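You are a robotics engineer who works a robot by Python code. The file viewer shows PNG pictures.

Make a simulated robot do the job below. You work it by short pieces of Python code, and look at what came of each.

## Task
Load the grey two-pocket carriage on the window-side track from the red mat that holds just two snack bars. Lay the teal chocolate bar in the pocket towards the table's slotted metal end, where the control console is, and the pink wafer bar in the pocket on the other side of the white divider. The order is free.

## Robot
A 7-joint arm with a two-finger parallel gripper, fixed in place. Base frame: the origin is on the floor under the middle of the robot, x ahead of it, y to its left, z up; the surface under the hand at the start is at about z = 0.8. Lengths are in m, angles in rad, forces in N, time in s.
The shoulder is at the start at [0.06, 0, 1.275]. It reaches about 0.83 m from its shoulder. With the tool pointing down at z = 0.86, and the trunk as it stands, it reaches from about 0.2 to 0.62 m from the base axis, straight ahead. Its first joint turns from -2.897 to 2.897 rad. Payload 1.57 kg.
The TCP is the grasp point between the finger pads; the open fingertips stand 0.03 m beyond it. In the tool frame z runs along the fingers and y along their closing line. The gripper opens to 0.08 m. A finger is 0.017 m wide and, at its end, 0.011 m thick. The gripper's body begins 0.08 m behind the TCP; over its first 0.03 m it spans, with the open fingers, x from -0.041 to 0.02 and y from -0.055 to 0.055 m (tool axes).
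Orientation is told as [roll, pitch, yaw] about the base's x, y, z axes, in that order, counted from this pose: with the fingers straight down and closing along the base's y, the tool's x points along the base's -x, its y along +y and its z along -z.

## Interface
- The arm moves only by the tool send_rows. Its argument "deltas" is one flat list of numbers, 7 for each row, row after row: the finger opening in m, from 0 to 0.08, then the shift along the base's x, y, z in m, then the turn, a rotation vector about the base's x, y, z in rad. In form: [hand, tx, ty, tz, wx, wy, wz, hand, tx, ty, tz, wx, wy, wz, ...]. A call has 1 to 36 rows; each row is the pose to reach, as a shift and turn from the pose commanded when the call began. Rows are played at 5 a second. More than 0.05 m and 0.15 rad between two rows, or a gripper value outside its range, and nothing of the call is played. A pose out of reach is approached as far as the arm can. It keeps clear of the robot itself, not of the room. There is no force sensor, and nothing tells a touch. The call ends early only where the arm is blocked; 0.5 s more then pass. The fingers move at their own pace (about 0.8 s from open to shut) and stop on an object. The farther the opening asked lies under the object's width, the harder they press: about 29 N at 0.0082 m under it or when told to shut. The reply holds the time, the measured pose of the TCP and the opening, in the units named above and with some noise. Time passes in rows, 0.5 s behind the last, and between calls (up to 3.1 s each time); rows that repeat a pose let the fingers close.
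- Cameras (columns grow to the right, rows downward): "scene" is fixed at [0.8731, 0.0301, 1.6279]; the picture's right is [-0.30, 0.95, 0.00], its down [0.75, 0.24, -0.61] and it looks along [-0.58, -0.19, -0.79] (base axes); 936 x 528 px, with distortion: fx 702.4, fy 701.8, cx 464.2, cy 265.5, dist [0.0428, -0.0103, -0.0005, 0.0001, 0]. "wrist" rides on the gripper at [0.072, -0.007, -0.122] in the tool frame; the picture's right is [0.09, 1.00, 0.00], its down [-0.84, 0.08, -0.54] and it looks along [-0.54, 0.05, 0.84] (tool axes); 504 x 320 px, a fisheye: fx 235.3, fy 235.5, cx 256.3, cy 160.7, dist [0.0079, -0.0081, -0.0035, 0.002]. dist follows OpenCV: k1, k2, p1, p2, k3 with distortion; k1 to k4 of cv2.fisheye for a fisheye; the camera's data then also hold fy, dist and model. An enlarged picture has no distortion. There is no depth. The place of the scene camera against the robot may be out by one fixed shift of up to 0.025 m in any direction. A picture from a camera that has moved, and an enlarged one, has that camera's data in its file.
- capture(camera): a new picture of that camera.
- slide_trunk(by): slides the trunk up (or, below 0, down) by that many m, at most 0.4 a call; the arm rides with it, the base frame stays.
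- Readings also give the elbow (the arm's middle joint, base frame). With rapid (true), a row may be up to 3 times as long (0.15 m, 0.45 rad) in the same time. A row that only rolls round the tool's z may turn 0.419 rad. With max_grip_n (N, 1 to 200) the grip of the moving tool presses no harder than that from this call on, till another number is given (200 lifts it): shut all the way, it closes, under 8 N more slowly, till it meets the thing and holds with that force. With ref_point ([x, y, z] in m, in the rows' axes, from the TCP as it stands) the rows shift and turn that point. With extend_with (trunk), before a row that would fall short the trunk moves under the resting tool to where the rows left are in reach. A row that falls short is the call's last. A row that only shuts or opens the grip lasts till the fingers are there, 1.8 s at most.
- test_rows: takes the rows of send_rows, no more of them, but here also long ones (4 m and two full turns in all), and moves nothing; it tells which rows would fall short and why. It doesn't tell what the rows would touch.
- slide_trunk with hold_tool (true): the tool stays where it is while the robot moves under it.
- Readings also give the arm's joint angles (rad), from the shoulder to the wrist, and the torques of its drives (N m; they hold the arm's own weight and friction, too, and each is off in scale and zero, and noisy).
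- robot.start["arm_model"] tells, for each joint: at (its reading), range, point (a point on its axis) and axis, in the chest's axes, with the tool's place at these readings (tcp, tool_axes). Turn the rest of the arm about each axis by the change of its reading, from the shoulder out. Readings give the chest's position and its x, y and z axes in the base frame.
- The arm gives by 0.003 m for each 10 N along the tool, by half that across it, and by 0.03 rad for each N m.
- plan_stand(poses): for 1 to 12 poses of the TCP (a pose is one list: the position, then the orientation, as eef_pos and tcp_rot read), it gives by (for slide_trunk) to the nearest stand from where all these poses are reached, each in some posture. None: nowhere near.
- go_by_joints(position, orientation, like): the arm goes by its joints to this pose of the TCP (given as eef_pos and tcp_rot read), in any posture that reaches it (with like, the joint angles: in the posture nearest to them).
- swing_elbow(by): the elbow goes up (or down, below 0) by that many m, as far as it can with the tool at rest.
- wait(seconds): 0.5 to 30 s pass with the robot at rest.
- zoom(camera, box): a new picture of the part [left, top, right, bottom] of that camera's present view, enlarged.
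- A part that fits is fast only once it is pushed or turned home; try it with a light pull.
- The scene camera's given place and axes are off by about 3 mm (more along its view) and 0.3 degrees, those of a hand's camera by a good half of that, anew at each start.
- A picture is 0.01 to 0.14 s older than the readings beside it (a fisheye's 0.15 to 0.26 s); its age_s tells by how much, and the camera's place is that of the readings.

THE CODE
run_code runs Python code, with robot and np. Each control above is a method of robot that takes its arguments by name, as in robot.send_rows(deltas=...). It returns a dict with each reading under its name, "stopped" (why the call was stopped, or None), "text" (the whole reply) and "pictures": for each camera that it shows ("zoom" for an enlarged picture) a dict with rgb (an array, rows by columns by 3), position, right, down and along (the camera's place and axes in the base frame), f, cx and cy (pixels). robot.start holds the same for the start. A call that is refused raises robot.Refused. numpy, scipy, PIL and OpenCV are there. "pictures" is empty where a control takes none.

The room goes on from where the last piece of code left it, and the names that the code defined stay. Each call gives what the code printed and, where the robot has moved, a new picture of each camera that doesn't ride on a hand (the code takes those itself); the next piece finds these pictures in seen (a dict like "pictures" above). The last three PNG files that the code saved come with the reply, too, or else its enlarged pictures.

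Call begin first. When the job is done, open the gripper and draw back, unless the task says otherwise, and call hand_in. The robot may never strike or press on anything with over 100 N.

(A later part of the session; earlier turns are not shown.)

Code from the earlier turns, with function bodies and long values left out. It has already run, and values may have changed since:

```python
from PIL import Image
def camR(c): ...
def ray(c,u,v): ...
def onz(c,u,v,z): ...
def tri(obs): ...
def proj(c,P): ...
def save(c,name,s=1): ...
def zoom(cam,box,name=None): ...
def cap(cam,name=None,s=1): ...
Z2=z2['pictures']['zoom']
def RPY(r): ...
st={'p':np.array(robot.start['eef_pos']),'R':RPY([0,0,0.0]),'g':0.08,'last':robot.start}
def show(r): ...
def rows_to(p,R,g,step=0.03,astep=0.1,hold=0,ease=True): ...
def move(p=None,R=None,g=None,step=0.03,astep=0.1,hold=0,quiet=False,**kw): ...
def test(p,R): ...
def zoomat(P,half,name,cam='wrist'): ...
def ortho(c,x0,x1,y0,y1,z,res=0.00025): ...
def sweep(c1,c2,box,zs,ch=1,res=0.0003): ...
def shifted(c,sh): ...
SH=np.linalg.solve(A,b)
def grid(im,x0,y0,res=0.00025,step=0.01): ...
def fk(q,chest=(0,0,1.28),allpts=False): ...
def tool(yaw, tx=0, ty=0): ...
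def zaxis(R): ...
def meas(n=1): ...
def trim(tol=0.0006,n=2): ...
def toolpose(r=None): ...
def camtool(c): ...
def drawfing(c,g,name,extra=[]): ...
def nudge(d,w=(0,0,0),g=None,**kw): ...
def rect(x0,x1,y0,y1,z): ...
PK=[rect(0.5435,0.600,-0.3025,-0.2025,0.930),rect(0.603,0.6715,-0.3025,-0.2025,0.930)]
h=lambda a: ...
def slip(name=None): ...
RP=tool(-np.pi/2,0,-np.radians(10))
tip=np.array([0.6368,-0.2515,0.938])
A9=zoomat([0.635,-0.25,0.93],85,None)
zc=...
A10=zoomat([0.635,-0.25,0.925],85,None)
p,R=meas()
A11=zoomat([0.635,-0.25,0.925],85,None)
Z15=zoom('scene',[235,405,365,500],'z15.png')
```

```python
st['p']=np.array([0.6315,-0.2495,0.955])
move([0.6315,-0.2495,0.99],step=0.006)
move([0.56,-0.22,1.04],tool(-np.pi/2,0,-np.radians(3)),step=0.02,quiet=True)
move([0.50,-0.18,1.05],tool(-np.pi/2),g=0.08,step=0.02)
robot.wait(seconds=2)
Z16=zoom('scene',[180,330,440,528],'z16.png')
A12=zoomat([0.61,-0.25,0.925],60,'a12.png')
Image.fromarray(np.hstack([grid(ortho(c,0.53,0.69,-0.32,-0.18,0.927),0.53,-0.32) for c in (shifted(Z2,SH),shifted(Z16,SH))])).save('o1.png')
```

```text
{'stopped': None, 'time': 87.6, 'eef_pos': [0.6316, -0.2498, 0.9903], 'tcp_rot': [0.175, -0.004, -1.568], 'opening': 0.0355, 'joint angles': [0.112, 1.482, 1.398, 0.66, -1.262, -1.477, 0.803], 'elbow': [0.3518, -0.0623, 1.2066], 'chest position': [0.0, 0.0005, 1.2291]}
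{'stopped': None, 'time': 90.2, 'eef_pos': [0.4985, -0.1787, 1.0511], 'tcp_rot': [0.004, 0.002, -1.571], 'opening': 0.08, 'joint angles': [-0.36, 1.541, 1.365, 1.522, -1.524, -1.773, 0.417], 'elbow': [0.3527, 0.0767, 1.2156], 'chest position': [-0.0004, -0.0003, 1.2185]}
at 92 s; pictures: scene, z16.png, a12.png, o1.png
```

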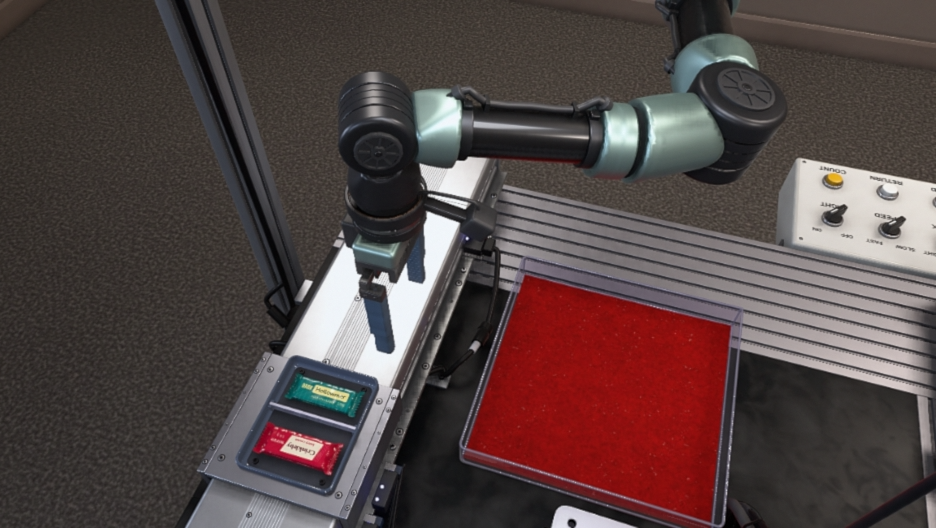

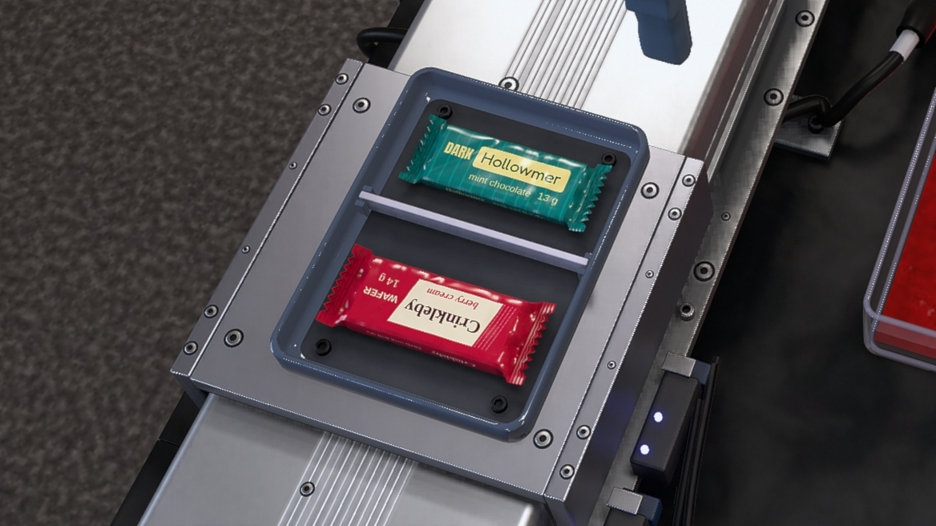

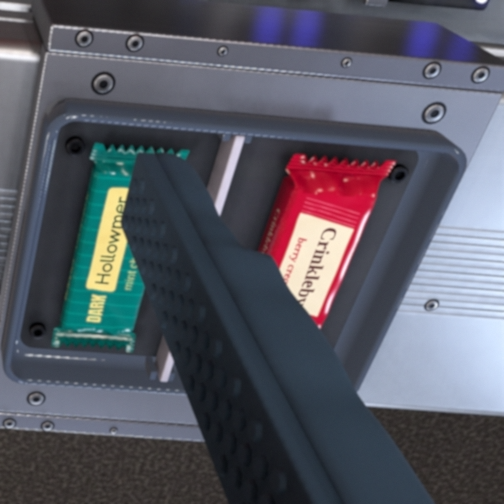

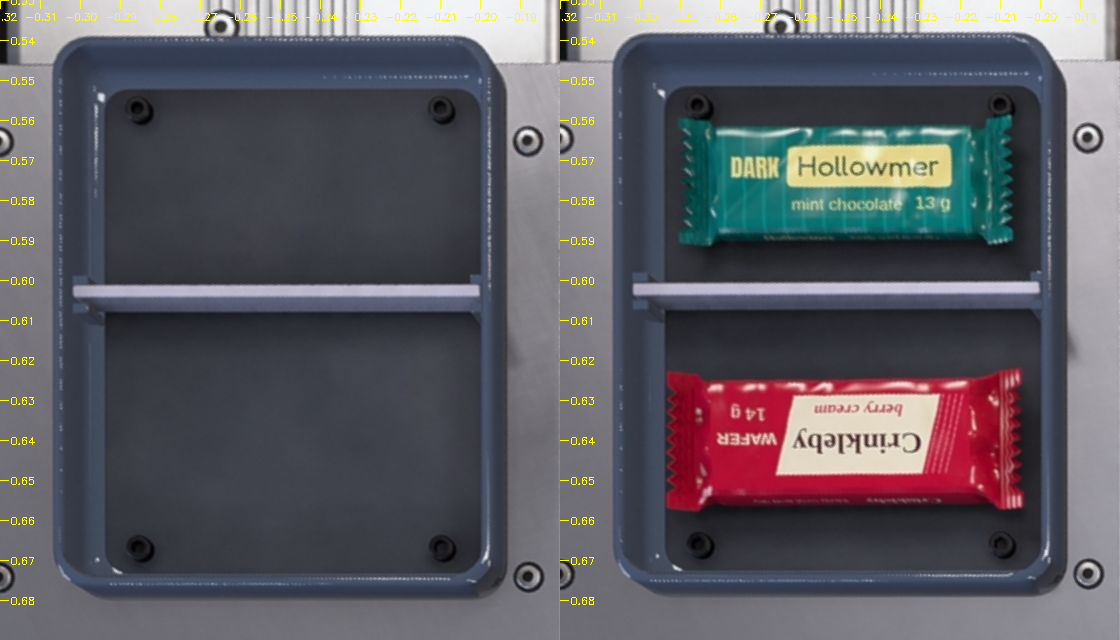

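```python
RL=tool(-np.pi/2,-np.radians(55),0)
print(test([0.45,-0.16,1.10],RL))
move([0.45,-0.16,1.10],RL,step=0.02,astep=0.08); robot.wait(seconds=0.5)
V1=cap('wrist','v1.png',2)
print(V1['along'])
save(zoom('wrist',[0,0,504,240]),'v2.png',1.5)
```

```text
every row is in reach
{'stopped': None, 'time': 95.0, 'eef_pos': [0.4495, -0.1604, 1.1008], 'tcp_rot': [-0.002, -0.961, -1.57], 'opening': 0.08, 'joint angles': [-0.887, 0.99, 1.098, 1.937, -1.745, -1.415, 0.656], 'elbow': [0.243, 0.1819, 1.077], 'chest position': [-0.0007, 0.0007, 1.2284]}
[ 0.0508 -0.9979 -0.0389]
at 96 s; pictures: scene, v1.png, v2.png
```

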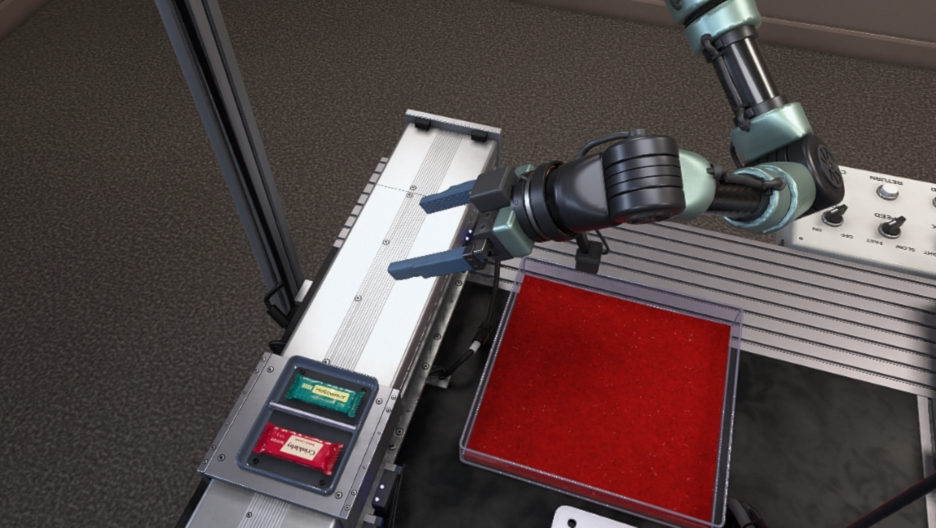

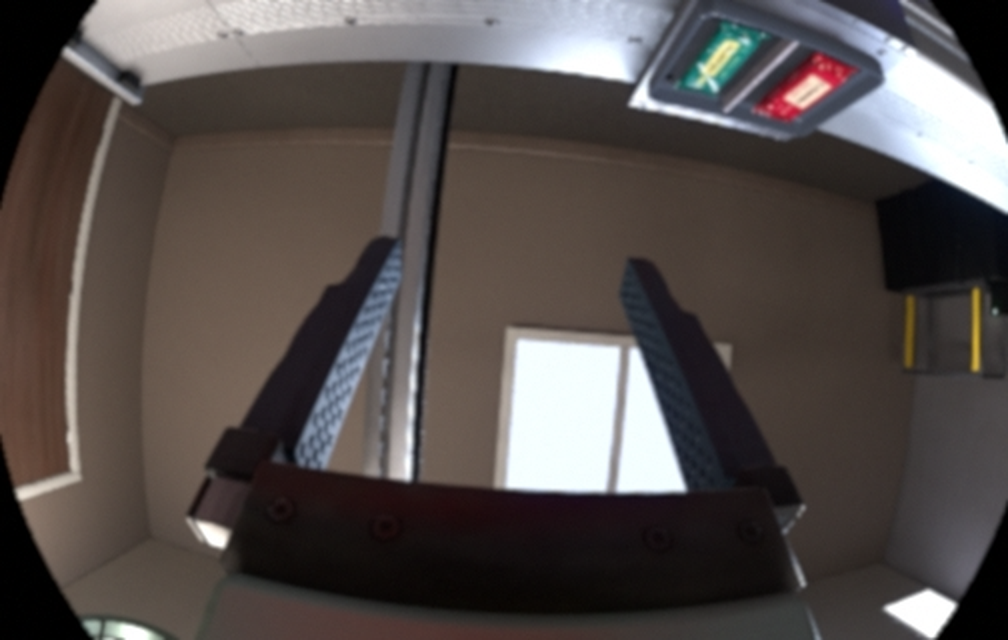

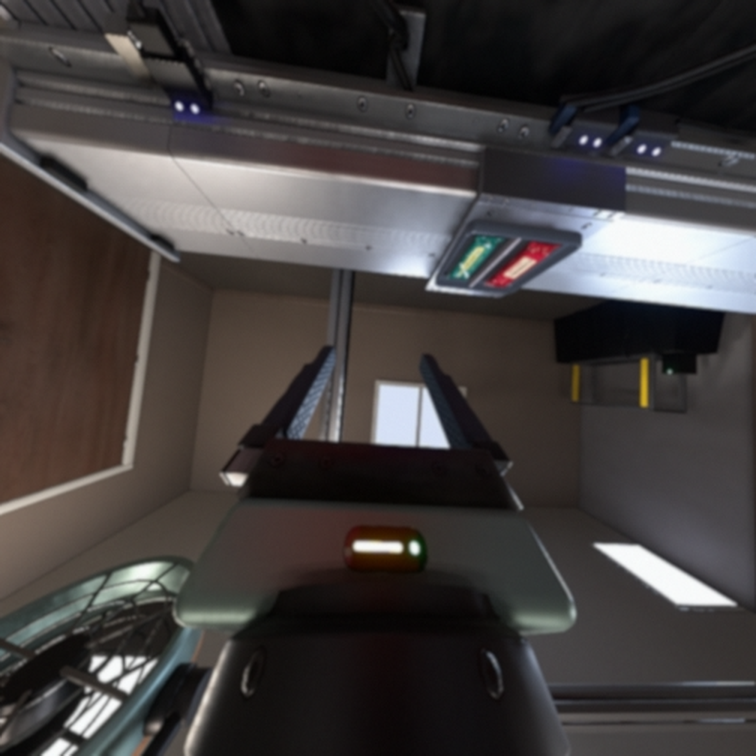

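```python
move([0.44,-0.14,1.07],tool(-np.pi/2),step=0.02,astep=0.08); robot.wait(seconds=1)
Z17=zoom('scene',[220,340,400,500],'z17.png')
```

```text
{'stopped': None, 'time': 98.3, 'eef_pos': [0.4391, -0.1399, 1.0708], 'tcp_rot': [-0.004, 0.001, -1.571], 'opening': 0.08, 'joint angles': [-0.559, 1.548, 1.367, 1.85, -1.607, -1.777, 0.278], 'elbow': [0.33, 0.135, 1.2335], 'chest position': [-0.0001, -0.0003, 1.2344]}
at 99 s; pictures: scene, z17.png
```

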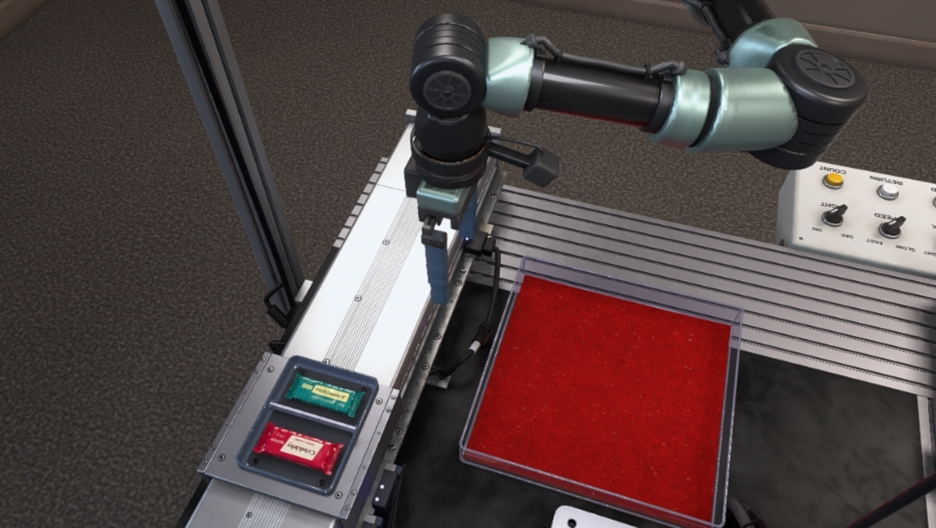

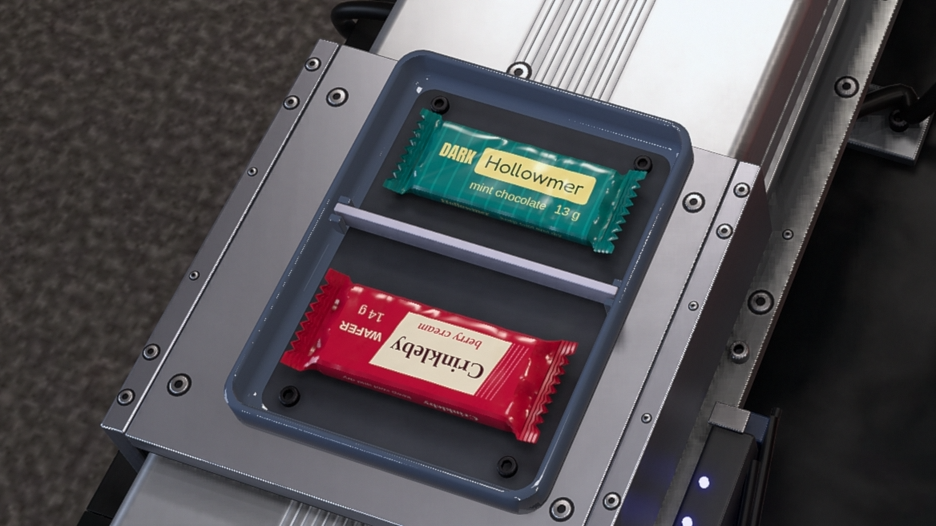

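Request:
hand_in()

```text
Handed in.
```

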